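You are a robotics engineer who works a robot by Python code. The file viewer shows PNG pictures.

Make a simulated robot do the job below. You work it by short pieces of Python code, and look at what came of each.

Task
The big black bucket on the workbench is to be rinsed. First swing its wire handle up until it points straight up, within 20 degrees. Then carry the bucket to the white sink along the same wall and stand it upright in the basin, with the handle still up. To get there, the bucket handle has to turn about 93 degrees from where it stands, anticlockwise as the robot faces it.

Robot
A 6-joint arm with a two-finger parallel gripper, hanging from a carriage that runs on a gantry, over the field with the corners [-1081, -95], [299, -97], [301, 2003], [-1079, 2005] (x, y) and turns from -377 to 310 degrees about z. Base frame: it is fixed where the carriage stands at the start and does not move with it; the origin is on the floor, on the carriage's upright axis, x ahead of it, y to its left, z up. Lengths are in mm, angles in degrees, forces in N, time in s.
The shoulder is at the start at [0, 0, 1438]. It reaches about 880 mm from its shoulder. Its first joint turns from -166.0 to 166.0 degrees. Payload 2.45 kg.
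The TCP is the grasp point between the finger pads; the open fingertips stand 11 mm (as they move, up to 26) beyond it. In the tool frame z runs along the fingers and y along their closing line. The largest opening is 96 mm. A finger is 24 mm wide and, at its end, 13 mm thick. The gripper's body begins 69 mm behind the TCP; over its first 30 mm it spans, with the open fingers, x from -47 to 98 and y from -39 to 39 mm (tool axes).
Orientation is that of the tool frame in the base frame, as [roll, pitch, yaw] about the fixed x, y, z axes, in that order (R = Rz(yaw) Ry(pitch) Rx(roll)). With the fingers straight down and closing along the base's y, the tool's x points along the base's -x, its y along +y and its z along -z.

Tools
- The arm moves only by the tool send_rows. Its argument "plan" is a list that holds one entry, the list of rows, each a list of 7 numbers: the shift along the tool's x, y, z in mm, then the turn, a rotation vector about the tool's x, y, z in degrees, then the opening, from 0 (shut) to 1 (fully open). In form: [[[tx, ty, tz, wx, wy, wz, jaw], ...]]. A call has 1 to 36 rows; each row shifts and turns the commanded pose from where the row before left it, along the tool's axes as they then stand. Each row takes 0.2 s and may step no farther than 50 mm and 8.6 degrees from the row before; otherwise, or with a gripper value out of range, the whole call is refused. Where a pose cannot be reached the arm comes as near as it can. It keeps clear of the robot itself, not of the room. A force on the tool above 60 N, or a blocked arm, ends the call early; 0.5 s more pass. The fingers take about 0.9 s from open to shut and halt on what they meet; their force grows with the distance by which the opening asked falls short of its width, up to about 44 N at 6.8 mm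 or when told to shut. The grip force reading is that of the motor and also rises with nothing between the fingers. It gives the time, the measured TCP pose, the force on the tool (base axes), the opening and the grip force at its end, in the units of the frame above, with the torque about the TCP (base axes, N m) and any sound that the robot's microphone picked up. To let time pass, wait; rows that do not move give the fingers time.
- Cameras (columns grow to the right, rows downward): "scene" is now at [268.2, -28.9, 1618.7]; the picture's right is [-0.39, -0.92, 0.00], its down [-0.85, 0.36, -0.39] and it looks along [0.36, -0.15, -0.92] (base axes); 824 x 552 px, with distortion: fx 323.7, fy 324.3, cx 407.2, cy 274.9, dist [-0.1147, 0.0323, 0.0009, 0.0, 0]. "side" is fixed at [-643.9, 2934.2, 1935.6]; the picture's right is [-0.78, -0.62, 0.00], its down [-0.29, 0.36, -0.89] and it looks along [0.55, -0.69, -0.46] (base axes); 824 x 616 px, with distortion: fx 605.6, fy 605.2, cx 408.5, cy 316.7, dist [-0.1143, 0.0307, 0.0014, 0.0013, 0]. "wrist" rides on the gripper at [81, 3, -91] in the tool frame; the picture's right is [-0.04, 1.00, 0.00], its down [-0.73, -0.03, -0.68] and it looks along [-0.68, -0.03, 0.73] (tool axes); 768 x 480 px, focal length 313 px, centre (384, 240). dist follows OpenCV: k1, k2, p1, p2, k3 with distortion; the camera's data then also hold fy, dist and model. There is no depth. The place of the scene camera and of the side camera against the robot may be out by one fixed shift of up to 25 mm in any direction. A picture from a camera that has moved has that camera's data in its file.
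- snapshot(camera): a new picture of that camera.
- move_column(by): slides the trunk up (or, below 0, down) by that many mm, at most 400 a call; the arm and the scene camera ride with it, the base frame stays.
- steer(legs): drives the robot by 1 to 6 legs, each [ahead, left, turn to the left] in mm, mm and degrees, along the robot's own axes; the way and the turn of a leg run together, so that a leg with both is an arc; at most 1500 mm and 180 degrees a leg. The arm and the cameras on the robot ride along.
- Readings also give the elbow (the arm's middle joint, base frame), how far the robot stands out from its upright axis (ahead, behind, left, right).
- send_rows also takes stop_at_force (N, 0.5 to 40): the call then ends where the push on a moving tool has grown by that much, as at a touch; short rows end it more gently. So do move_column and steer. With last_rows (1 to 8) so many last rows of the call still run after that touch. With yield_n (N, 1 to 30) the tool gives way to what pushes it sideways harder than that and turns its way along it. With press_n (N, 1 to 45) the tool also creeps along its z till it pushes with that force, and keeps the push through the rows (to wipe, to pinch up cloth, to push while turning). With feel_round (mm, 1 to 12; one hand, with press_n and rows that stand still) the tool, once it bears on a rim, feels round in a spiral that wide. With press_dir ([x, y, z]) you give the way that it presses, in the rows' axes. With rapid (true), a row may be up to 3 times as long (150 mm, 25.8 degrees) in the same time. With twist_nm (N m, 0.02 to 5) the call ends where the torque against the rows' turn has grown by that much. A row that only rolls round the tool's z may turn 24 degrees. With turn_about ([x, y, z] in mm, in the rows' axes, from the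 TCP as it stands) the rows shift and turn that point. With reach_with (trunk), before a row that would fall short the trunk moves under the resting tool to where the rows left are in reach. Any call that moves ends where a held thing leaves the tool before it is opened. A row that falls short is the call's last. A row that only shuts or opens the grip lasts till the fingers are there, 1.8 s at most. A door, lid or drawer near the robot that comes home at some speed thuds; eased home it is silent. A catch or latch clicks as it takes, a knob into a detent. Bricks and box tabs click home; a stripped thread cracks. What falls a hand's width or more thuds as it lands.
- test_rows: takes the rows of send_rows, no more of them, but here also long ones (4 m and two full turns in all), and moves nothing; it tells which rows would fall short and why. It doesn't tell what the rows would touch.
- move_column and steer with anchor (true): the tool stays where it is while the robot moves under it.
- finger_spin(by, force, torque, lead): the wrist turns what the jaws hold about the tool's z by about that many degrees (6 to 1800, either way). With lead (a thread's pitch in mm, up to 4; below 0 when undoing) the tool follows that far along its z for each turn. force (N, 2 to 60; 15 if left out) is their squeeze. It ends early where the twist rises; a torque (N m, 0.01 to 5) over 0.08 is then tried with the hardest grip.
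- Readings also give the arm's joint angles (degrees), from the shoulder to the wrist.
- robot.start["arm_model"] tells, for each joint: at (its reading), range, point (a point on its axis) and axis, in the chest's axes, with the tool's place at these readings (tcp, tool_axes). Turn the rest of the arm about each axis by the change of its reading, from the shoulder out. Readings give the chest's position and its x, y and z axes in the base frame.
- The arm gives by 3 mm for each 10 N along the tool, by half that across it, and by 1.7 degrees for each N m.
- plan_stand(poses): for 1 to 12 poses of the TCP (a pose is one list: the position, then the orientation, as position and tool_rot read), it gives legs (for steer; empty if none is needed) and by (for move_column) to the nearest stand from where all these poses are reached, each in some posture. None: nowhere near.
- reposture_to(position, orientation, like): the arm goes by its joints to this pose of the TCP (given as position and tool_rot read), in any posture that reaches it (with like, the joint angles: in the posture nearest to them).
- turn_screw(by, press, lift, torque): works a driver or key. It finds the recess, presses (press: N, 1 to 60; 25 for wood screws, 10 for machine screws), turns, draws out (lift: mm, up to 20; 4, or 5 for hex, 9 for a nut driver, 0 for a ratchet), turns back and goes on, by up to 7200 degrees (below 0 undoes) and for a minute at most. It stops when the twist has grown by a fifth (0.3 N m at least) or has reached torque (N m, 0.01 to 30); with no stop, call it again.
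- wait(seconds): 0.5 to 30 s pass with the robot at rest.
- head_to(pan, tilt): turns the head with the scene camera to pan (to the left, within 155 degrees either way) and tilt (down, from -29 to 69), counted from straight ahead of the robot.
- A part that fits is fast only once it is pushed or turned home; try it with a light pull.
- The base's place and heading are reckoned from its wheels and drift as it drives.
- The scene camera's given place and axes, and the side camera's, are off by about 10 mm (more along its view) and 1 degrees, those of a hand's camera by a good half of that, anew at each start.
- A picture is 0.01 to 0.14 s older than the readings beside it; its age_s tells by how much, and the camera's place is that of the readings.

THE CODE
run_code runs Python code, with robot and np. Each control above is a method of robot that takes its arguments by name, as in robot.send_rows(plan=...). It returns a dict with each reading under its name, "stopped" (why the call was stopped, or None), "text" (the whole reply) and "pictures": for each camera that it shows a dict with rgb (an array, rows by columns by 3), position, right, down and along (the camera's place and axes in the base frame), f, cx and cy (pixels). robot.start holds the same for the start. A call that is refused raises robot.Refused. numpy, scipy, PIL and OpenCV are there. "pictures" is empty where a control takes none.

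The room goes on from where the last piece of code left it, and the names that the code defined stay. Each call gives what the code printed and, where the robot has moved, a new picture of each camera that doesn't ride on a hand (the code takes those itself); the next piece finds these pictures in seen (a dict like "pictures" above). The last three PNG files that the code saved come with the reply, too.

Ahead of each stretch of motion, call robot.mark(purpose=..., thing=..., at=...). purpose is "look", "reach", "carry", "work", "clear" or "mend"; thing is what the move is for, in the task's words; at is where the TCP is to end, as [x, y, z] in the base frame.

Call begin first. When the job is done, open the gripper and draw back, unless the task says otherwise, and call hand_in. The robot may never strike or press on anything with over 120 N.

Request:
begin()

```text
The code runs in /workdir/runs/start0.
t: 0.0
position: [283.6, -358.9, 999.1]
tool_rot: [-179.9, 0.1, -180.0]
contact_force: [0.1, 0.5, -0.6]
ft_torque: [0.0, -0.01, -0.01]
finger_gap: 96.0
gripper_force: 0.1
joint angles: [51.6, 21.9, 0.0, 93.4, 0.0, -115.2, -51.6]
elbow: [103.1, -129.5, 1123.0]
trunk travel left (down, up): [-392.0, 210.0]
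robot x, y, heading: [0.7, 2.5, 0.1]
stands out: [336.0, 97.0, 101.0, 427.0]
chest position: [0.6, 0.0, 1437.9]
chest axes: [[1.0, 0.0, 0.0], [0.0, 1.0, 0.0], [0.0, 0.0, 1.0]]
head pan, tilt: [-23.0, 66.9]
at 0 s; pictures: scene, side
```

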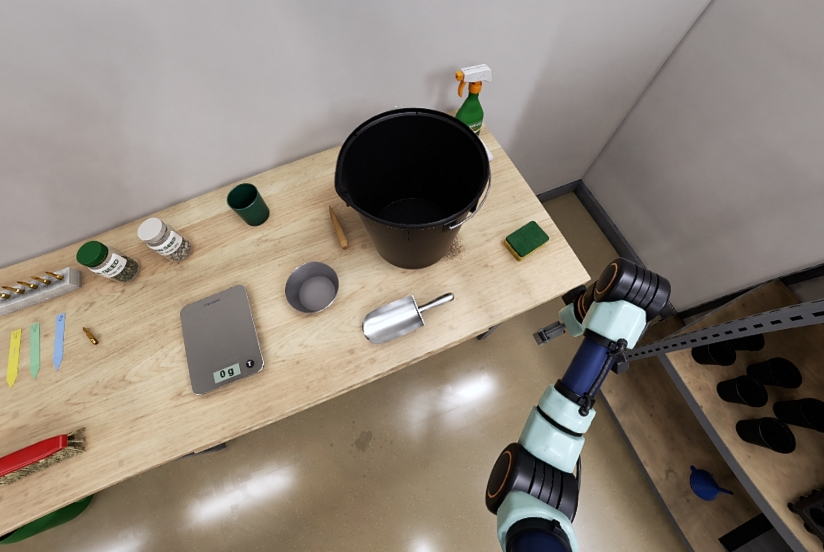

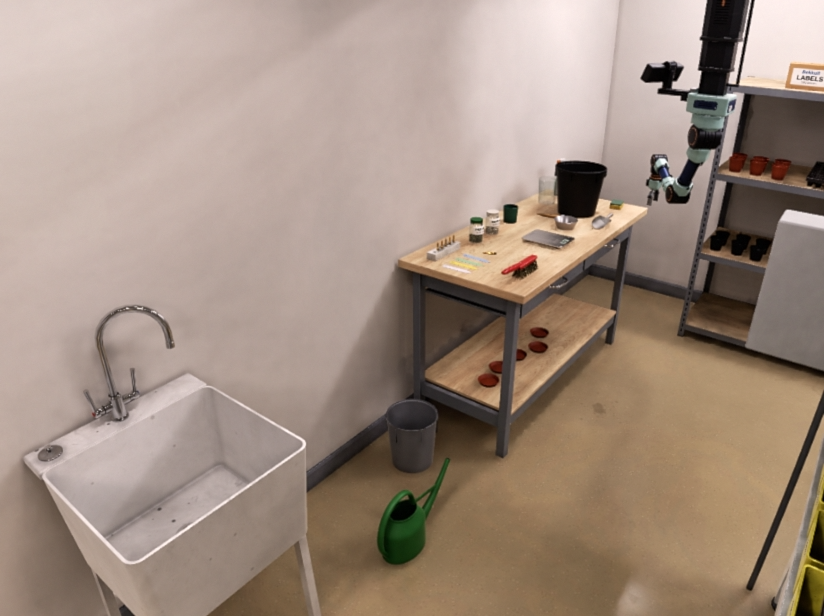

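```python
from PIL import Image
import cv2, json
print(robot.start.keys())
print(robot.start['arm_model'])
print([m for m in dir(robot) if not m.startswith('_')])
P0={}
for c in ['scene','side','wrist']:
    r=robot.snapshot(camera=c)
    p=r['pictures'][c]; P0[c]=p
    print(c,{k:v for k,v in p.items() if k!='rgb'})
def crop(p,box,s,name,gamma=1.0):
    im=p['rgb'] if isinstance(p,dict) else p
    im=(255*(im/255.)**gamma).astype(np.uint8)
    x0,y0,x1,y1=box
    o=cv2.resize(im[y0:y1,x0:x1],None,fx=s,fy=s,interpolation=cv2.INTER_CUBIC)
    Image.fromarray(o).save(name)
crop(P0['scene'],(310,50,530,290),5,'a.png',0.6)
crop(P0['side'],(520,130,680,250),7,'b.png',0.6)
Image.fromarray(P0['wrist']['rgb']).save('c.png')
```

```text
dict_keys(['stopped', 'text', 't', 'position', 'tool_rot', 'contact_force', 'ft_torque', 'finger_gap', 'gripper_force', 'joint angles', 'elbow', 'trunk travel left (down, up)', 'robot x, y, heading', 'stands out', 'chest position', 'chest axes', 'head pan, tilt', 'pictures', 'arm_model'])
{'at': [51.61, 21.88, 0.0, 93.43, 0.0, -115.17, -51.61], 'range': [[-164.0, 164.0], [-66.0, 124.0], [0.0, 0.0], [2.0, 147.0], [-164.0, 164.0], [-115.0, 55.0], [-172.0, 172.0]], 'point': [[0.0, 0.0, 100.9], [0.0, 0.0, 0.0], [24.6, -31.0, -98.5], [103.0, -129.9, -314.9], [167.3, -211.1, -306.2], [283.3, -357.5, -217.9], [283.4, -357.7, -287.9]], 'axis': [[0.0, 0.0, -1.0], [-0.7838, -0.6211, 0.0], [0.0, 0.0, 0.0], [-0.7838, -0.6211, 0.0], [0.5614, -0.7085, 0.4275], [-0.7838, -0.621, 0.0], [0.0015, -0.002, -1.0]], 'slides': [False, False, False, False, False, False, False], 'tcp': [283.7, -358.0, -439.5], 'tool_axes': [[-1.0, 0.0, -0.0015], [0.0, 1.0, -0.002], [0.0015, -0.002, -1.0]]}
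['Refused', 'start']
scene {'position': array([ 268.2,  -28.9, 1618.7]), 'right': array([-0.3903, -0.9207,  0.    ]), 'down': array([-0.8468,  0.3589, -0.3926]), 'along': array([ 0.3615, -0.1532, -0.9197]), 'f': 323.7, 'cx': 407.2, 'cy': 274.9, 'fy': 324.3, 'dist': array([-0.1147,  0.0323,  0.0009,  0.    ,  0.    ]), 'model': 'radial', 'age_s': 0.065}
side {'position': array([-643.9, 2934.2, 1935.6]), 'right': array([-0.7825, -0.6227,  0.    ]), 'down': array([-0.2894,  0.3636, -0.8855]), 'along': array([ 0.5514, -0.6928, -0.4647]), 'f': 605.6, 'cx': 408.5, 'cy': 316.7, 'fy': 605.2, 'dist': array([-0.1143,  0.0307,  0.0014,  0.0013,  0.    ]), 'model': 'radial', 'age_s': 0.074}
wrist {'position': array([ 202.2, -355. , 1091.1]), 'right': array([ 0.04  ,  0.9992, -0.0021]), 'down': array([ 0.732 , -0.0279,  0.6807]), 'along': array([ 0.6801, -0.0288, -0.7326]), 'f': 313.4, 'cx': 384.0, 'cy': 240.0, 'age_s': 0.077}
at 0 s; pictures: a.png, b.png, c.png
```

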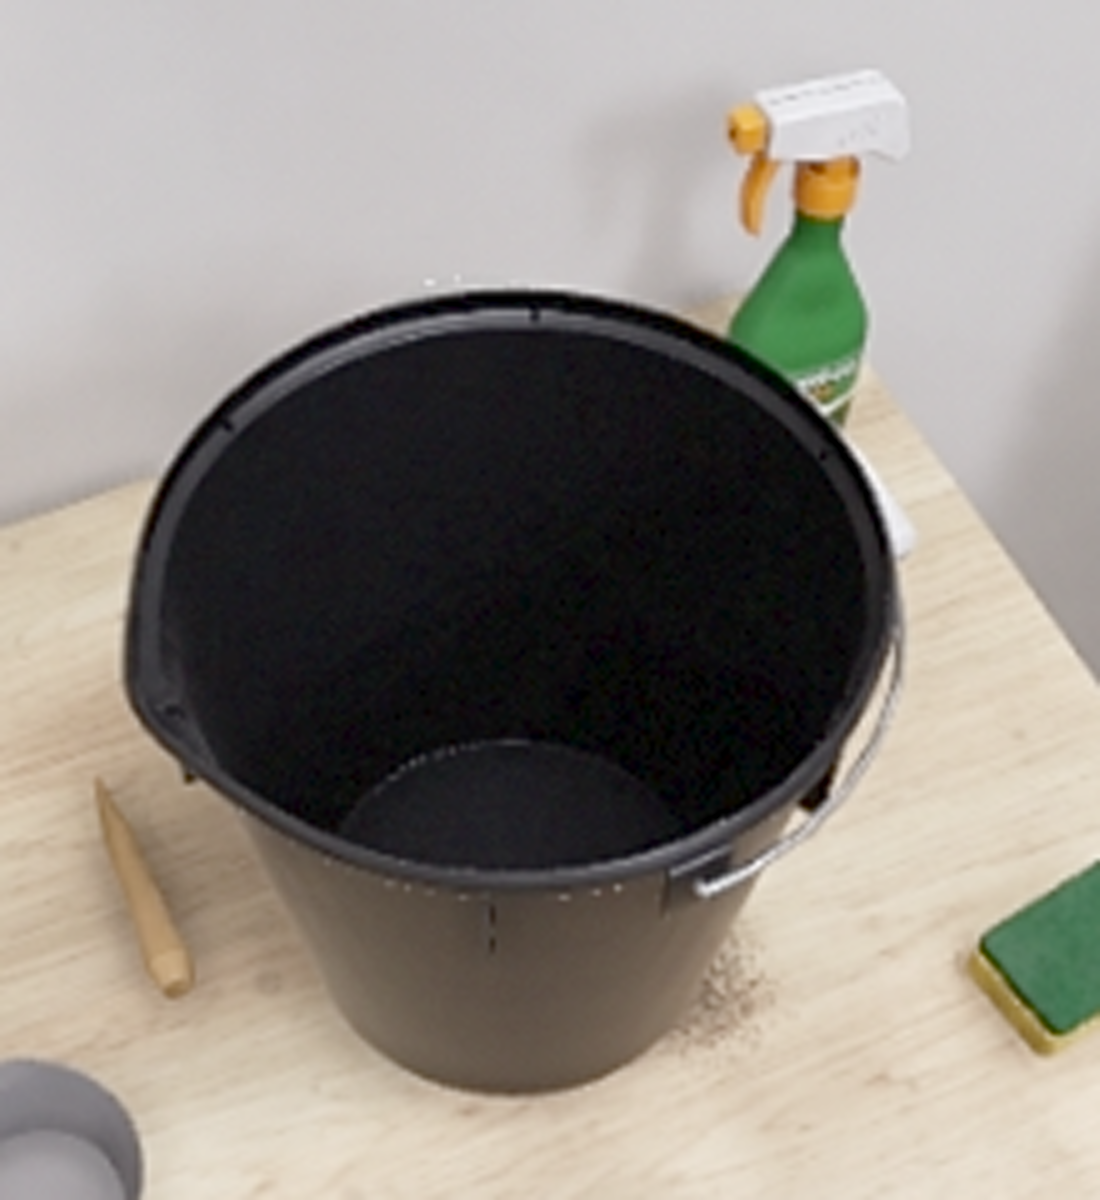

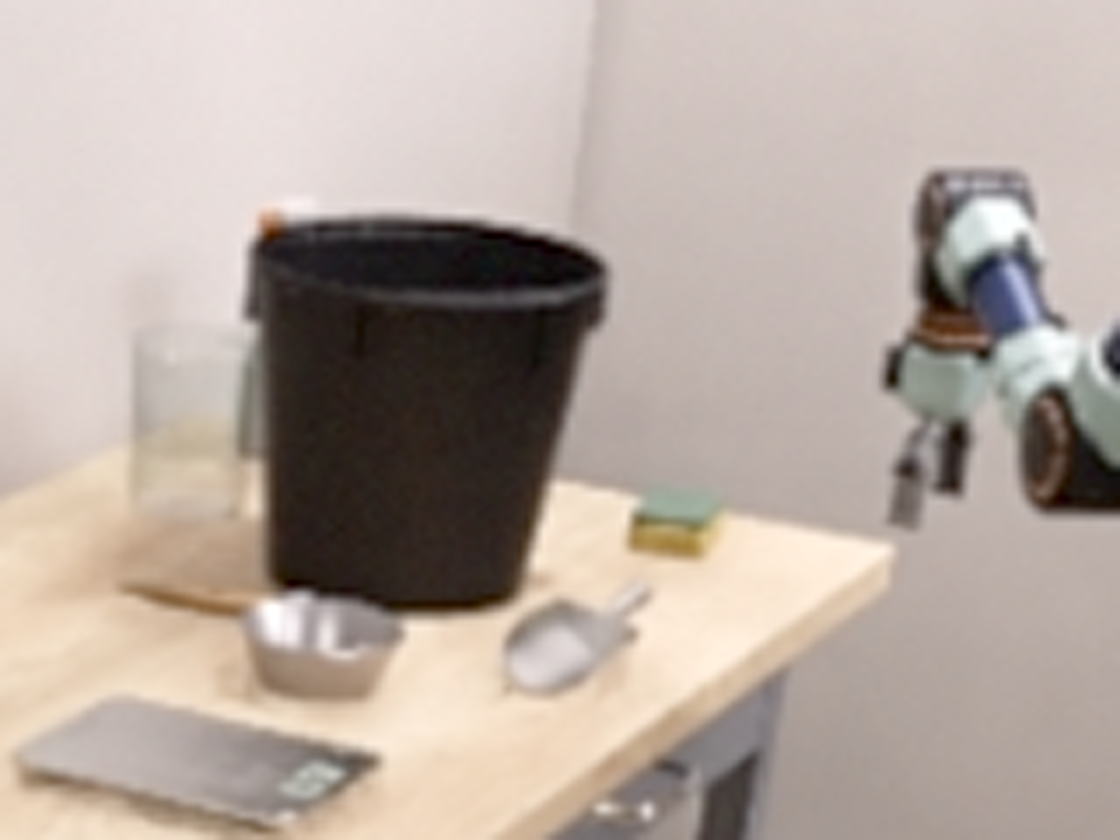

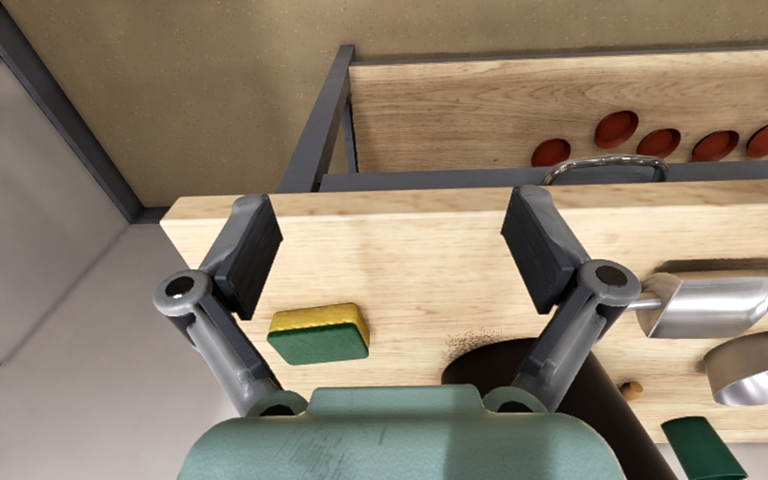

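```python
from scipy.spatial.transform import Rotation as Rot
from scipy.optimize import least_squares
np.set_printoptions(precision=1,suppress=True,linewidth=150)
def KD(p):
    K=np.array([[p['f'],0,p['cx']],[0,p.get('fy',p['f']),p['cy']],[0,0,1.]])
    return K,np.array(p.get('dist',np.zeros(5)),float)
def RC(p): return np.array([p['right'],p['down'],p['along']],float)
def ray(p,uv):
    K,D=KD(p)
    n=cv2.undistortPointsIter(np.array([[uv]],float),K,D,None,None,(3,100,1e-9))[0,0]
    d=RC(p).T@np.array([n[0],n[1],1.]); return np.array(p['position'],float),d/np.linalg.norm(d)
def proj(p,X):
    K,D=KD(p); X=np.atleast_2d(X).astype(float)
    c=(X-p['position'])@RC(p).T
    return cv2.projectPoints(c,np.zeros(3),np.zeros(3),K,D)[0][:,0]
def onz(p,uv,z):
    o,d=ray(p,uv); return o+d*(z-o[2])/d[2]
def tri(*obs):
    A=np.zeros((3,3));b=np.zeros(3);L=[]
    for p,uv in obs:
        o,d=ray(p,uv);M=np.eye(3)-np.outer(d,d);A+=M;b+=M@o;L.append((o,M))
    X=np.linalg.solve(A,b)
    return X,[round(float(np.linalg.norm(M@(X-o))),1) for o,M in L]
S,D_,W=P0['scene'],P0['side'],P0['wrist']
print('corner',tri((S,(590,278)),(D_,(647,208)),(W,(160,222))))
print('corner',tri((S,(590,278)),(W,(160,222))))
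print('corner',tri((S,(590,278)),(D_,(647,208))))
print('sponge',tri((S,(527,238)),(D_,(617,202)),(W,(319,344))))
print('sponge',tri((S,(527,238)),(W,(319,344))))
print('green lid',tri((S,(92,253)),(D_,(477,220))))
print('white lid',tri((S,(150,229)),(D_,(492.5,212))))
print('cup',tri((S,(242,196)),(D_,(510.5,206))))
crop(D_,(0,280,340,616),3,'a.png',0.9)
crop(S,(430,120,510,250),9,'b.png',0.7)
crop(D_,(390,140,680,330),4,'c.png',0.9)
```

```text
corner (array([ 364.9, -563.4,  888.4]), [8.4, 3.9, 9.9])
corner (array([ 369.5, -568.1,  881.7]), [8.7, 8.7])
corner (array([ 366.1, -576.6,  885.2]), [1.4, 1.4])
sponge (array([ 509.5, -446.3,  925.3]), [11.3, 5.0, 9.9])
sponge (array([ 513.6, -446.8,  924.7]), [10.2, 10.2])
green lid (array([849.8, 529.2, 995.9]), [5.8, 5.8])
white lid (array([852.2, 382.6, 999.8]), [6.4, 6.4])
cup (array([874.2, 160.4, 973.6]), [6.6, 6.6])
at 0 s; pictures: a.png, b.png, c.png
```

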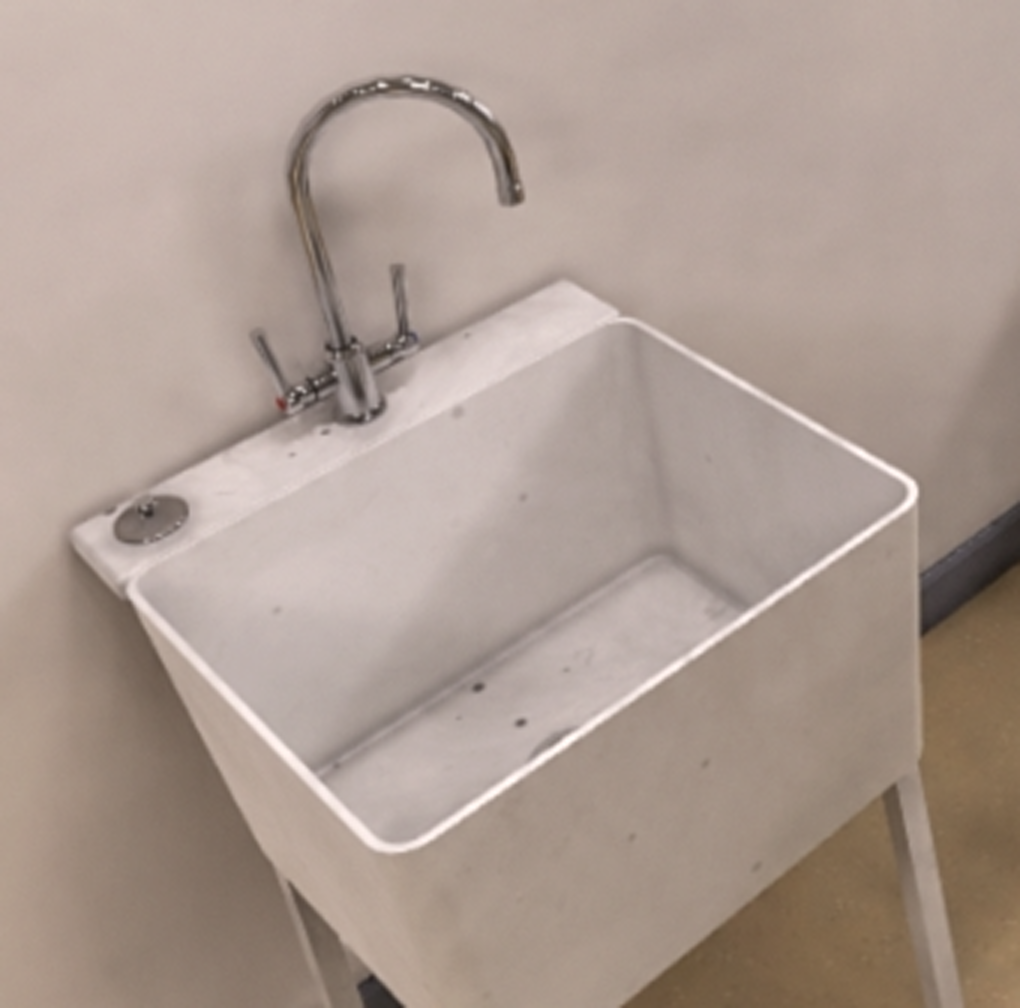

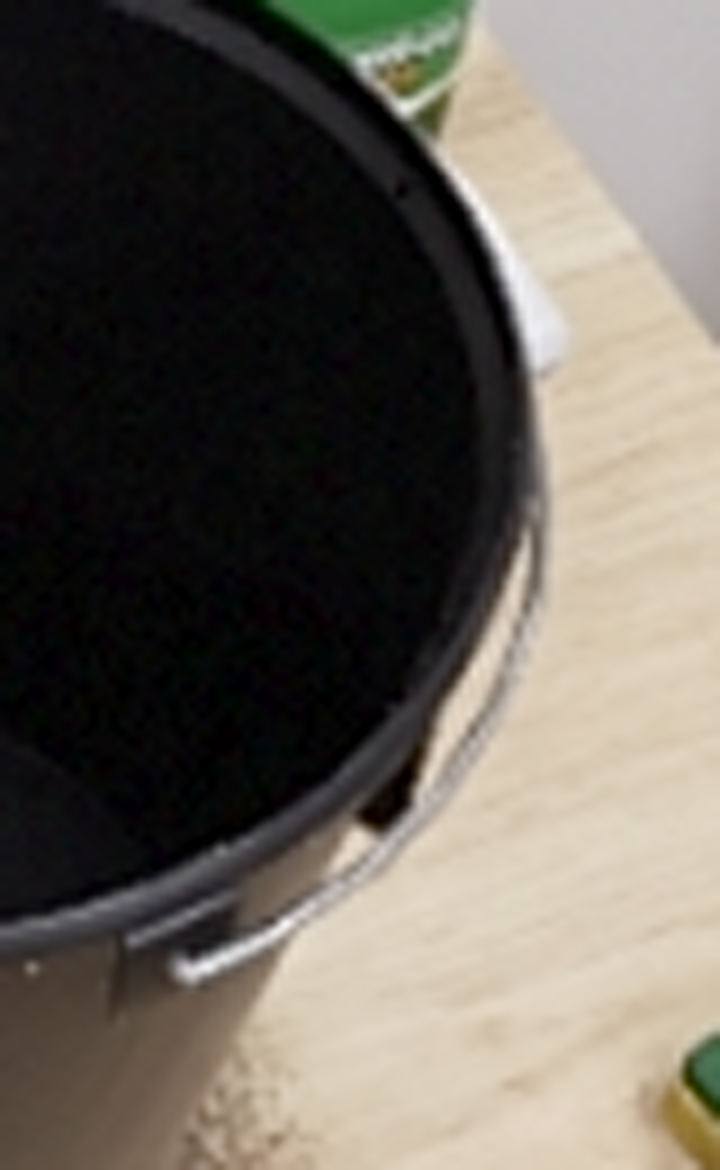

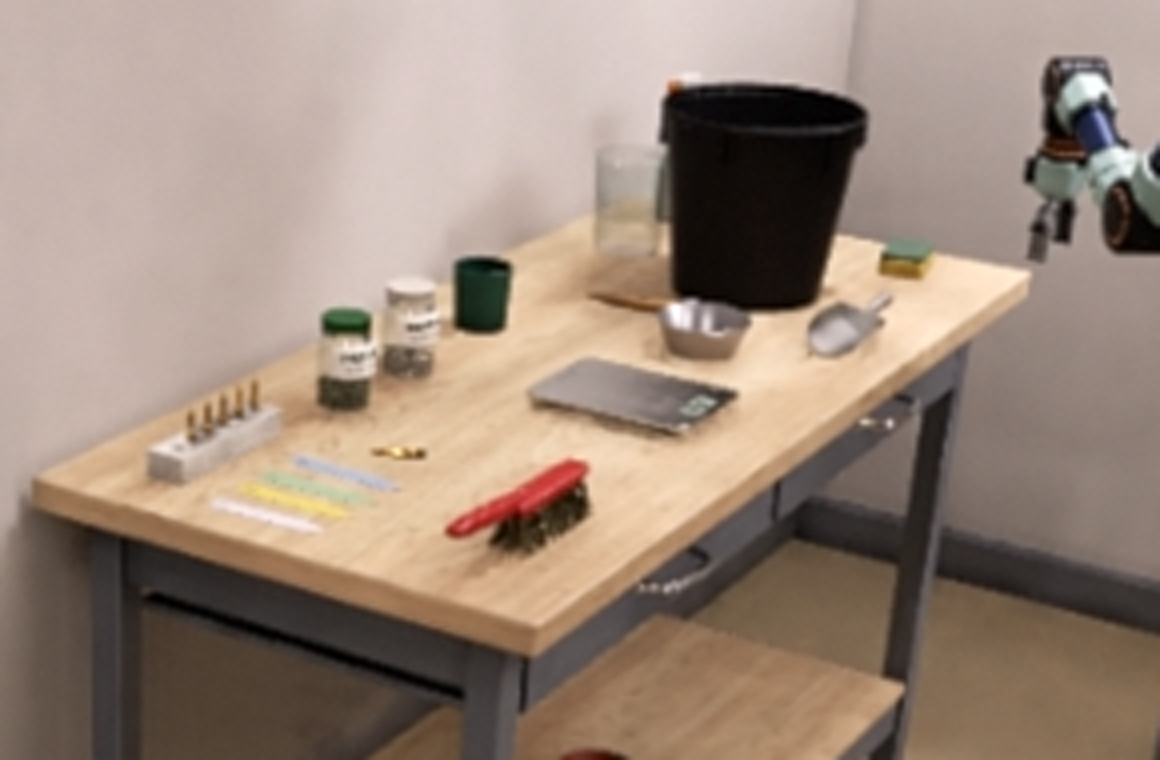

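```python
def uncrop(pts,o,s): return (np.array(pts,float)+.5)/s-.5+np.array(o)
rimS=uncrop([(330,330),(430,295),(520,288),(620,302),(730,345),(810,400),(865,480),(892,570),(885,670),(835,760),(740,835),(630,875),(520,888),(400,875),(290,835),(160,480),(230,395)],(310,50),5)
rimD=uncrop([(255,250),(300,222),(400,213),(500,224),(580,245),(608,272),(560,300),(470,308),(370,297),(290,278)],(520,130),7)
def circ(P):
    P=np.array(P);A=np.c_[2*P[:,:2],np.ones(len(P))];s=np.linalg.lstsq(A,(P[:,:2]**2).sum(1),rcond=None)[0]
    r=np.sqrt(s[2]+s[0]**2+s[1]**2);return s[:2],round(r,1),round(np.std(np.linalg.norm(P[:,:2]-s[:2],axis=1)),1)
for z in [1080,1100,1120,1140,1160,1180]:
    print(z,circ([onz(S,u,z) for u in rimS]),circ([onz(D_,u,z) for u in rimD]))
foot=uncrop([(355,1020),(410,1068),(480,1090),(550,1090),(620,1070),(680,1020)],(310,50),5)
print('foot',circ([onz(S,u,893) for u in foot]))
for z in [1100,1120,1140]:
    print(z,'pivot',onz(S,uncrop([(185,968)],(430,120),9)[0],z),'grip end',onz(S,uncrop([(555,355)],(430,120),9)[0],z-8),onz(S,uncrop([(568,335)],(430,120),9)[0],z-8),onz(S,uncrop([(455,165)],(430,120),9)[0],z-8))
# sink
sk=uncrop([(125,590),(628,315),(922,490),(385,862),(70,535),(563,278)],(0,280),3)
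for z in [800,850,900,950]:
    print(z,[onz(D_,u,z)[:2] for u in sk])
print('bench',[onz(D_,u,893) for u in [(398.5,260),(523,297),(647,207.5)]])
print('bench',[onz(S,u,893) for u in [(590,278),(0,530),(0,268),(340,146),(485,124)]])
print('spray',tri((S,(459,76)),(D_,(558.5,161.5))))
```

```text
1080 (array([ 723.2, -233.9]), np.float64(167.9), np.float64(2.2)) (array([ 767.8, -489.9]), np.float64(158.3), np.float64(7.2))
1100 (array([ 706.3, -226.3]), np.float64(161.7), np.float64(2.1)) (array([ 734.8, -409.9]), np.float64(154.6), np.float64(7.0))
1120 (array([ 689.4, -218.7]), np.float64(155.5), np.float64(2.0)) (array([ 701.8, -329.8]), np.float64(150.9), np.float64(6.8))
1140 (array([ 672.5, -211.1]), np.float64(149.2), np.float64(1.9)) (array([ 668.8, -249.8]), np.float64(147.2), np.float64(6.7))
1160 (array([ 655.6, -203.5]), np.float64(143.0), np.float64(1.8)) (array([ 635.8, -169.8]), np.float64(143.5), np.float64(6.5))
1180 (array([ 638.8, -195.9]), np.float64(136.8), np.float64(1.8)) (array([602.8, -89.7]), np.float64(139.8), np.float64(6.3))
foot (array([ 658.8, -210.3]), np.float64(103.1), np.float64(0.5))
1100 pivot [ 530. -227. 1100.] grip end [ 653.5 -388.  1092. ] [ 657.9 -394.1 1092. ] [ 717.4 -396.  1092. ]
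1120 pivot [ 520.  -219.3 1120. ] grip end [ 638.8 -374.3 1112. ] [ 643.1 -380.2 1112. ] [ 700.3 -382.  1112. ]
1140 pivot [ 509.9 -211.7 1140. ] grip end [ 624.2 -360.7 1132. ] [ 628.3 -366.4 1132. ] [ 683.3 -368.1 1132. ]
800 [array([ 909.4, 2622.5]), array([ 922.9, 2044.1]), array([ 442.7, 2042.5]), array([ 436.5, 2620. ]), array([1031.3, 2625.8]), array([1047.6, 2047.3])]
850 [array([ 841. , 2636.2]), array([ 853.9, 2083.2]), array([ 394.9, 2081.8]), array([ 389. , 2633.8]), array([ 957.6, 2639.4]), array([ 973.1, 2086.3])]
900 [array([ 772.6, 2649.9]), array([ 784.9, 2122.4]), array([ 347. , 2121.1]), array([ 341.4, 2647.6]), array([ 883.8, 2652.9]), array([ 898.6, 2125.4])]
950 [array([ 704.2, 2663.6]), array([ 715.9, 2161.6]), array([ 299.2, 2160.3]), array([ 293.8, 2661.5]), array([ 810.1, 2666.5]), array([ 824.2, 2164.4])]
bench [array([972.1, 976.4, 893. ]), array([342.9, 965.3, 893. ]), array([ 360.7, -561.1,  893. ])]
bench [array([ 366.3, -570.2,  893. ]), array([368.6, 786.9, 893. ]), array([1009.5,  869.1,  893. ]), array([1022.1, -127.9,  893. ]), array([ 935.2, -579.2,  893. ])]
spray (array([ 900. , -438.5, 1105.6]), [9.2, 9.2])
at 0 s; pictures: none, as the robot has not moved
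```

```python
AM=robot.start['arm_model']
q0=np.array(AM['at']);RNG=np.array(AM['range']);PT=np.array(AM['point']);AX=np.array(AM['axis'])
TCP0=np.array(AM['tcp']);TA=np.array(AM['tool_axes']).T
IDX=[0,1,3,4,5,6]
def fk(q,pts=False):
    R=np.eye(3);t=np.zeros(3);out=[]
    for i in IDX:
        out.append(R@PT[i]+t)
        Ri=Rot.from_rotvec(AX[i]/np.linalg.norm(AX[i])*np.radians(q[i]-q0[i])).as_matrix()
        t=t+R@(PT[i]-Ri@PT[i]);R=R@Ri
    if pts: return out
    return R@TCP0+t,R@TA
L1=np.linalg.norm(PT[3]);L2=np.linalg.norm(PT[5]-PT[3]);LT=np.linalg.norm(TCP0-PT[5])
e1=np.degrees(np.arctan2(PT[3][2],np.hypot(*PT[3][:2])));v=PT[5]-PT[3];e2=np.degrees(np.arctan2(v[2],np.hypot(*v[:2])));ef=np.degrees(np.arcsin(AX[4][2]))
print(L1,L2,LT,e1,e2,ef)
def ik(p,R):
    w=p-LT*R[:,2];h=np.hypot(w[0],w[1]);d=np.linalg.norm(w)
    if d>=L1+L2-0.5: return None
    az=np.arctan2(w[1],w[0]);el=np.degrees(np.arctan2(w[2],h))
    a1=el-np.degrees(np.arccos((d*d+L1*L1-L2*L2)/(2*d*L1)));a2=el+np.degrees(np.arccos((d*d+L2*L2-L1*L1)/(2*d*L2)))
    q=np.zeros(7);q[0]=-np.degrees(az);q[1]=q0[1]-(e1-a1);q[3]=q0[3]+((a2-a1)-(e2-e1))
    af=np.radians(a2+ef-e2);r=np.array([np.cos(az),np.sin(az),0]);Z=np.array([0,0,1.])
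    f=np.cos(af)*r+np.sin(af)*Z;dn=np.sin(af)*r-np.cos(af)*Z
    z=R[:,2];q[5]=-np.degrees(np.arccos(np.clip(f@z,-1,1)))
    b=z-(z@f)*f;b/=np.linalg.norm(b);q[4]=np.degrees(np.arctan2(np.cross(dn,b)@f,dn@b))
    x0=-(f-(f@z)*z);x0/=np.linalg.norm(x0);q[6]=np.degrees(np.arctan2(np.cross(x0,R[:,0])@z,x0@R[:,0]))
    return q
print(ik(TCP0,TA))
qt=np.array([30,50,0,60,40,-80,20.]);print(ik(*fk(qt)))
def margin(q): return -99 if q is None else min(min(q[i]-RNG[i,0],RNG[i,1]-q[i]) for i in IDX)
def Rg(a,tilt=0):
    a=np.radians(a);z=np.array([np.cos(a),np.sin(a),0]);y=np.array([0,0,1.])
    return Rot.from_euler('x',-tilt,degrees=True).as_matrix()@np.c_[np.cross(y,z),y,z]
H=np.array([665,-208,1130.]);G=np.array([660,-378,1122.])
res=[]
for a in [35,40,45,50,55]:
  for tilt in [0,10]:
    best=[]
    for bx in range(0,300,20):
      for sz in range(1278,1600,20):
        B=np.array([bx,-90,sz]);m=[]
        for th in [0,30,60,75,93]:
            Q=Rot.from_euler('x',-th,degrees=True).as_matrix()
            m.append(margin(ik(H+Q@(G-H)-B,Q@Rg(a,tilt))))
        best.append((round(min(m),1),bx,sz))
    print(a,tilt,sorted(best)[::-1][:4])
crop(D_,(620,0,824,230),5,'a.png',0.7)
print('shelf foot',onz(D_,(681,335),0),onz(S,(600,385),0))
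```

```text
355.87219616036316 306.13534588479 221.60092508832176 -62.23530988879768 18.4727332048242 25.30900817153814
[  51.6   21.9    0.    93.4   -0.  -115.2  -51.6]
[ 30.  50.   0.  60.  40. -80.  20.]
35 0 [(np.float64(20.0), 140, 1498), (np.float64(18.6), 120, 1478), (np.float64(17.7), 100, 1458), (np.float64(17.4), 160, 1518)]
35 10 [(np.float64(23.1), 120, 1498), (np.float64(22.3), 100, 1478), (np.float64(21.4), 80, 1458), (np.float64(21.0), 60, 1438)]
40 0 [(np.float64(11.5), 160, 1498), (np.float64(11.4), 200, 1518), (np.float64(10.3), 140, 1478), (np.float64(9.5), 180, 1498)]
40 10 [(np.float64(16.2), 160, 1518), (np.float64(15.1), 140, 1498), (np.float64(14.8), 180, 1538), (np.float64(14.1), 120, 1478)]
45 0 [(np.float64(3.4), 260, 1538), (np.float64(3.2), 220, 1518), (np.float64(1.4), 240, 1518), (np.float64(1.3), 200, 1498)]
45 10 [(np.float64(8.5), 180, 1518), (np.float64(8.1), 220, 1538), (np.float64(7.4), 160, 1498), (np.float64(6.6), 240, 1558)]
50 0 [(np.float64(-6.8), 260, 1518), (np.float64(-8.0), 200, 1478), (np.float64(-8.7), 180, 1458), (np.float64(-8.8), 280, 1518)]
50 10 [(np.float64(0.8), 280, 1558), (np.float64(0.5), 240, 1538), (np.float64(-1.0), 220, 1518), (np.float64(-1.2), 260, 1538)]
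55 0 [(np.float64(-16.7), 260, 1498), (np.float64(-17.5), 120, 1338), (np.float64(-17.7), 100, 1278), (np.float64(-18.0), 240, 1478)]
55 10 [(np.float64(-8.3), 240, 1518), (np.float64(-8.6), 280, 1538), (np.float64(-10.0), 220, 1498), (np.float64(-10.3), 260, 1518)]
shelf foot [  75.9 -875.1    0. ] [ -15.3 -949.1    0. ]
at 0 s; pictures: a.png
```

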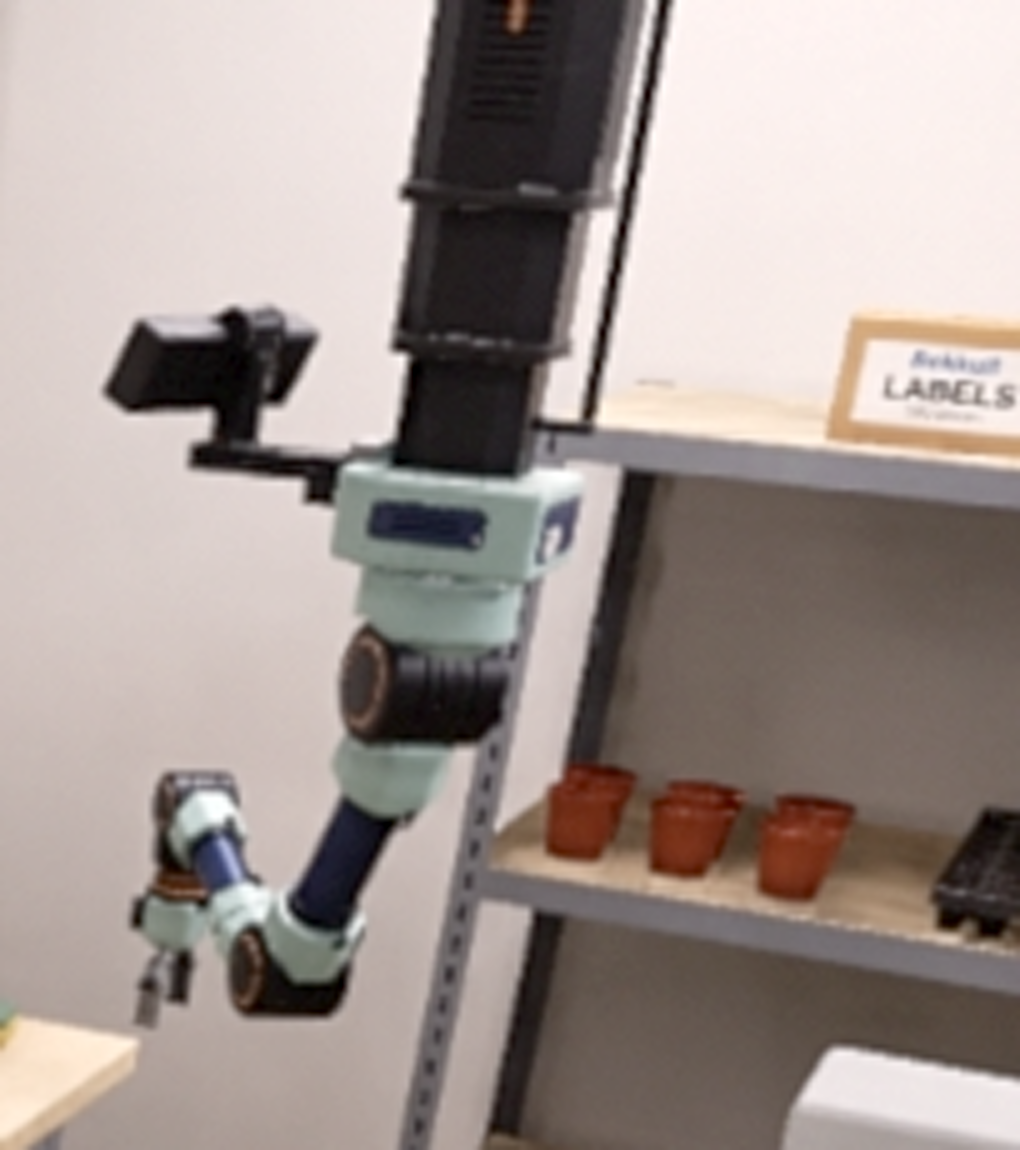

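```python
def swing_q(B,a,tilt,H=H,G=G):
    for th in [0,30,60,75,93]:
        Q=Rot.from_euler('x',-th,degrees=True).as_matrix()
        q=ik(H+Q@(G-H)-B,Q@Rg(a,tilt));print('  ',th,q,round(margin(q),1),None if q is None else fk(q,True)[2]+B)
for B,a,t in [((40,-90,1438),40,5),((70,-90,1438),40,5),((100,-90,1438),40,5),((150,-90,1498),40,5),((170,-90,1508),42,6)]:
    print(B,a,t);swing_q(np.array(B),a,t)
```

```text
(40, -90, 1438) 40 5
   0 None -99 None
   30 [ 40.6  49.2   0.   58.   64.8 -83.2  -6.6] 31.8 [ 261.7 -279.9 1234.4]
   60 [ 31.   46.1   0.   87.7  38.9 -91.7  -2.6] 23.3 [ 280.3 -234.1 1218.6]
   75 [ 23.4  45.    0.   97.4  24.1 -95.7  -5.8] 19.3 [ 293.7 -199.5 1213.7]
   93 [ 12.2  42.9   0.  104.9   4.3 -97.4 -13.4] 17.6 [ 301.7 -146.5 1203.5]
(70, -90, 1438) 40 5
   0 None -99 None
   30 [ 42.6  44.6   0.   67.   65.2 -86.7  -3.4] 28.3 [ 272.3 -275.7 1211.6]
   60 [ 32.7  42.8   0.   94.7  40.2 -95.3  -1.1] 19.7 [ 294.8 -234.4 1203. ]
   75 [ 24.8  42.1   0.  104.3  25.4 -99.6  -4.9] 15.4 [ 309.8 -200.9 1199.6]
   93 [  13.    40.1    0.   111.8    5.  -101.5  -13.5] 13.5 [ 319.1 -147.6 1190.5]
(100, -90, 1438) 40 5
   0 [ 47.8  48.9   0.   29.2  87.3 -87.1 -15.6] 27.2 [ 295.4 -305.2 1232.7]
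   30 [ 44.7  40.7   0.   74.6  65.9 -90.   -0.9] 25.0 [ 283.7 -271.6 1193.2]
   60 [ 34.7  39.8   0.  101.1  41.8 -98.8   0.2] 16.2 [ 309.4 -234.9 1189.4]
   75 [  26.5   39.3    0.   110.7   27.  -103.3   -4.1] 11.7 [ 326.1 -202.6 1187.3]
   93 [  14.    37.4    0.   118.3    5.9 -105.4  -13.5] 9.6 [ 336.9 -149.  1179.1]
(150, -90, 1498) 40 5
   0 [ 51.6  44.6   0.   25.6  86.5 -90.4 -23.7] 23.6 [ 320.5 -305.3 1271.6]
   30 [ 48.6  31.8   0.   79.   67.4 -91.5  -6.4] 23.5 [ 293.8 -253.  1216.2]
   60 [ 38.4  28.5   0.  108.6  44.1 -97.7  -4.3] 17.3 [ 307.4 -214.9 1204.3]
   75 [  29.7   27.     0.   119.4   29.1 -101.    -7.3] 14.0 [ 318.  -185.9 1199.3]
   93 [  16.    24.2    0.   127.7    7.3 -101.7  -14.8] 13.3 [ 321.8 -139.  1190.2]
(170, -90, 1508) 42 6
   0 [ 53.2  43.9   0.   25.6  84.5 -93.3 -25.3] 21.7 [ 332.6 -307.5 1278. ]
   30 [ 50.1  30.3   0.   80.6  67.  -94.8  -7.7] 20.2 [ 304.9 -251.3 1220.9]
   60 [  39.7   26.7    0.   111.1   44.1 -100.7   -5.3] 14.3 [ 317.4 -212.4 1208.1]
   75 [  30.7   25.1    0.   122.2   28.9 -103.8   -8.4] 11.2 [ 327.4 -183.3 1202.8]
   93 [  16.1   22.     0.   130.6    6.2 -104.2  -15.9] 10.8 [ 330.  -136.1 1193.5]
at 0 s; pictures: none, as the robot has not moved
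```

```python
robot.mark(purpose='reach',thing='wire handle of the black bucket',at=[383,-449,999])
r=robot.steer(legs=[[100,-90,0]]);print(r['text'])
def snap(c): return robot.snapshot(camera=c)['pictures'][c]
def snapavg(c,n=4):
    ps=[snap(c) for _ in range(n)];p=dict(ps[-1]);p['rgb']=np.mean([x['rgb'] for x in ps],0).astype(np.uint8);return p
S1=snapavg('scene');W1=snap('wrist');print(S1['position'],S1['along'])
crop(S1,(330,90,590,340),4,'a.png',0.6)
Image.fromarray(W1['rgb']).save('c.png')
```

```text
t: 1.4
position: [383.7, -447.4, 999.8]
tool_rot: [-179.9, 0.1, -180.0]
contact_force: [-0.2, -0.5, 0.3]
ft_torque: [0.03, 0.01, -0.02]
finger_gap: 96.0
gripper_force: 0.0
joint angles: [51.6, 21.9, 0.0, 93.4, 0.0, -115.2, -51.6]
elbow: [204.9, -216.8, 1123.6]
trunk travel left (down, up): [-392.0, 210.0]
robot x, y, heading: [97.0, -91.2, 0.1]
stands out: [336.0, 97.0, 102.0, 427.0]
chest position: [100.6, -89.3, 1438.3]
chest axes: [[1.0, 0.0, 0.0], [0.0, 1.0, 0.0], [0.0, 0.0, 1.0]]
head pan, tilt: [-23.0, 66.9]
[ 368.1 -118.3 1618.7] [ 0.4 -0.2 -0.9]
at 1 s; pictures: scene, side, a.png, c.png
```

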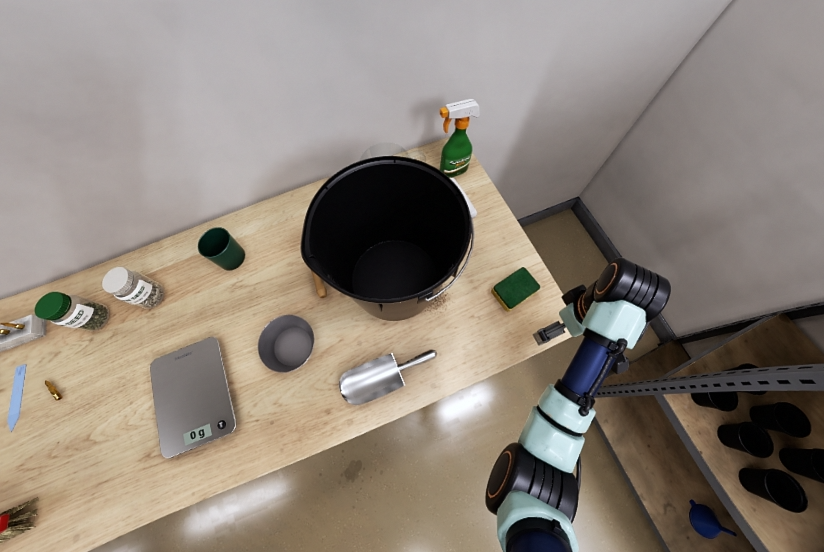

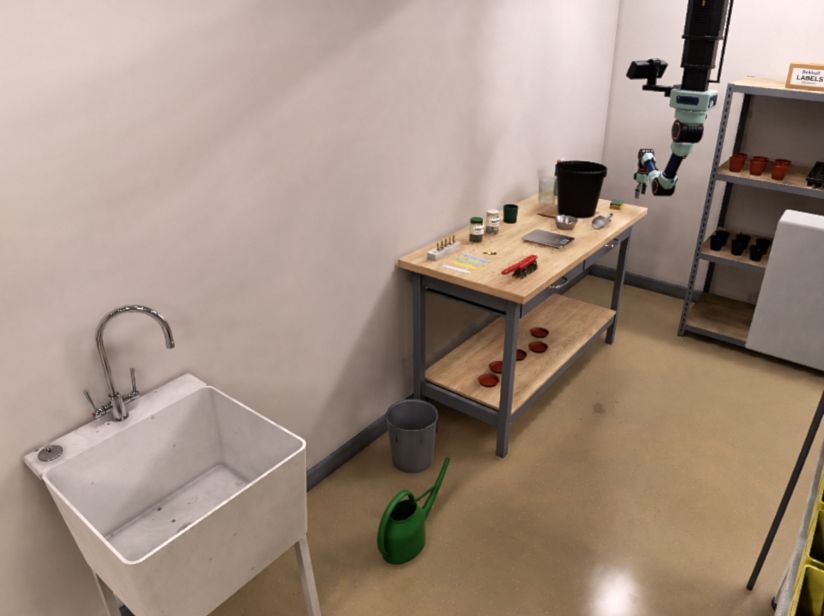

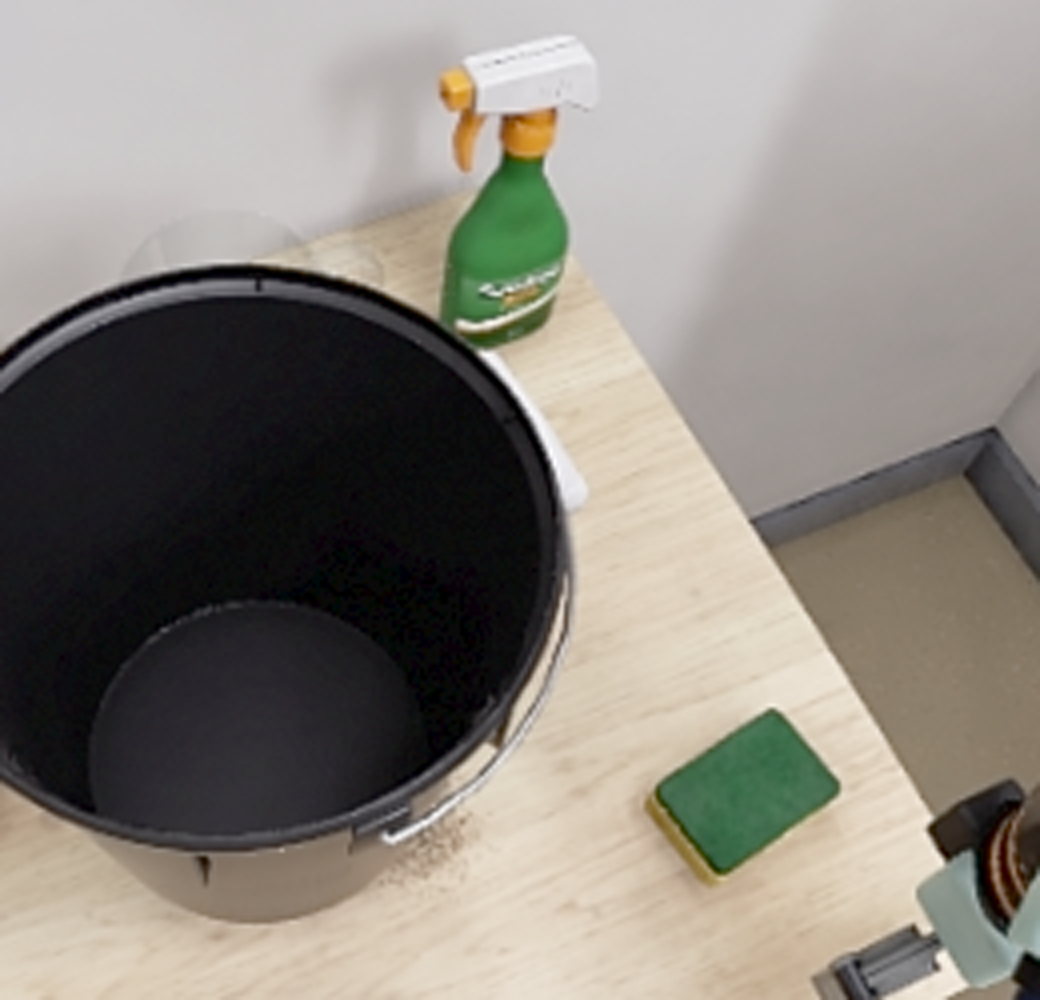

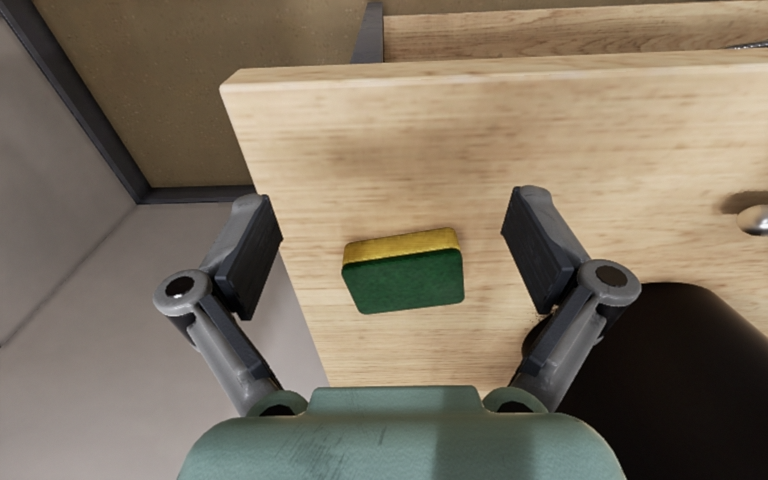

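```python
u1=lambda p:uncrop([p],(330,90),4)[0]
u0=lambda p:uncrop([p],(430,120),9)[0]
print('pivot',tri((S,u0((185,968))),(S1,u1((390,838)))))
print('grip corner',tri((S,u0((570,340))),(S1,u1((589,492)))))
print('bench corner',tri((S,(590,278)),(W,(160,222)),(W1,(220,88))),tri((W,(160,222)),(W1,(220,88))))
print('spray',tri((S,(459,76)),(S1,u1((452,90)))))
for z in [0,500,1000,1300]: print(z,onz(S,(660,347),z),onz(S1,(660,386),z),onz(S,(820,313),z),onz(S1,(820,377),z))
# subpixel rim outline in both views
from scipy.ndimage import map_coordinates
def overlay(p,curves,box,s,name,gamma=0.6):
    im=(255*(p['rgb']/255.)**gamma).astype(np.uint8);x0,y0,x1,y1=box
    o=cv2.resize(im[y0:y1,x0:x1],None,fx=s,fy=s,interpolation=cv2.INTER_CUBIC)
    cols=[(255,0,0),(0,255,0),(0,120,255),(255,0,255),(255,255,0),(0,255,255)]
    for k,c in enumerate(curves):
        c=np.atleast_2d(c);c=c[(c-p['position'])@p['along']>5]
        if len(c)==0: continue
        for u in proj(p,c):
            v=(u-[x0,y0]+.5)*s-.5
            if np.all(np.abs(v)<1e4): cv2.circle(o,(int(round(v[0])),int(round(v[1]))),2,cols[k%6],-1)
    Image.fromarray(o).save(name)
def ring(c,r,n=72): t=np.linspace(0,2*np.pi,n,endpoint=False);return np.array(c)+r*np.c_[np.cos(t),np.sin(t),0*t]
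overlay(S1,[ring((665,-208,1148),146),ring((665,-208,895),104),[(515,-215,1130),(660,-378,1122)]],(290,140,500,330),5,'a.png')
```

```text
pivot (array([ 503.6, -207.9, 1151.4]), [0.8, 0.8])
grip corner (array([ 612.2, -352.4, 1151.8]), [0.1, 0.1])
bench corner (array([ 361.9, -552.5,  894.2]), [13.8, 5.8, 8.2]) (array([ 358. , -544. ,  894.5]), [0.3, 0.3])
spray (array([ 874.5, -416.1, 1138.1]), [1.0, 1.0])
0 [    1.5 -1370.      0. ] [  -57.3 -1329.7     0. ] [ -232.5 -2383.4     0. ] [ -373.3 -2156.8     0. ]
500 [  83.9 -955.8  500. ] [  74.1 -955.5  500. ] [  -77.8 -1656.1   500. ] [ -144.3 -1527.1   500. ]
1000 [ 166.2 -541.5 1000. ] [ 205.5 -581.3 1000. ] [  76.8 -928.8 1000. ] [  84.7 -897.4 1000. ]
1300 [ 215.7 -293.  1300. ] [ 284.3 -356.8 1300. ] [ 169.6 -492.5 1300. ] [ 222.1 -519.6 1300. ]
at 1 s; pictures: a.png
```

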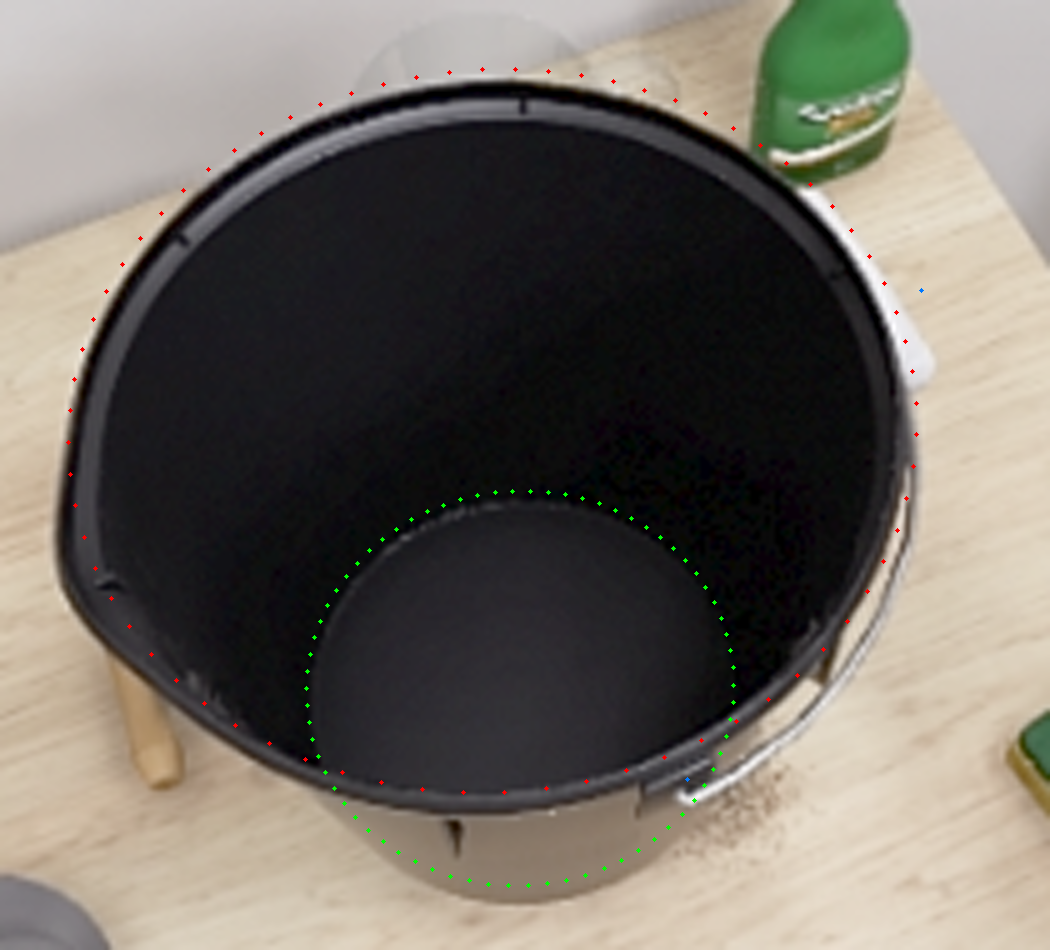

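```python
crop(S,(495,212,560,270),14,'a.png',0.8)
crop(W,(255,290,385,375),8,'b.png',0.8)
crop(W1,(330,215,480,325),7,'c.png',0.8)
```

```text
at 1 s; pictures: a.png, b.png, c.png
```

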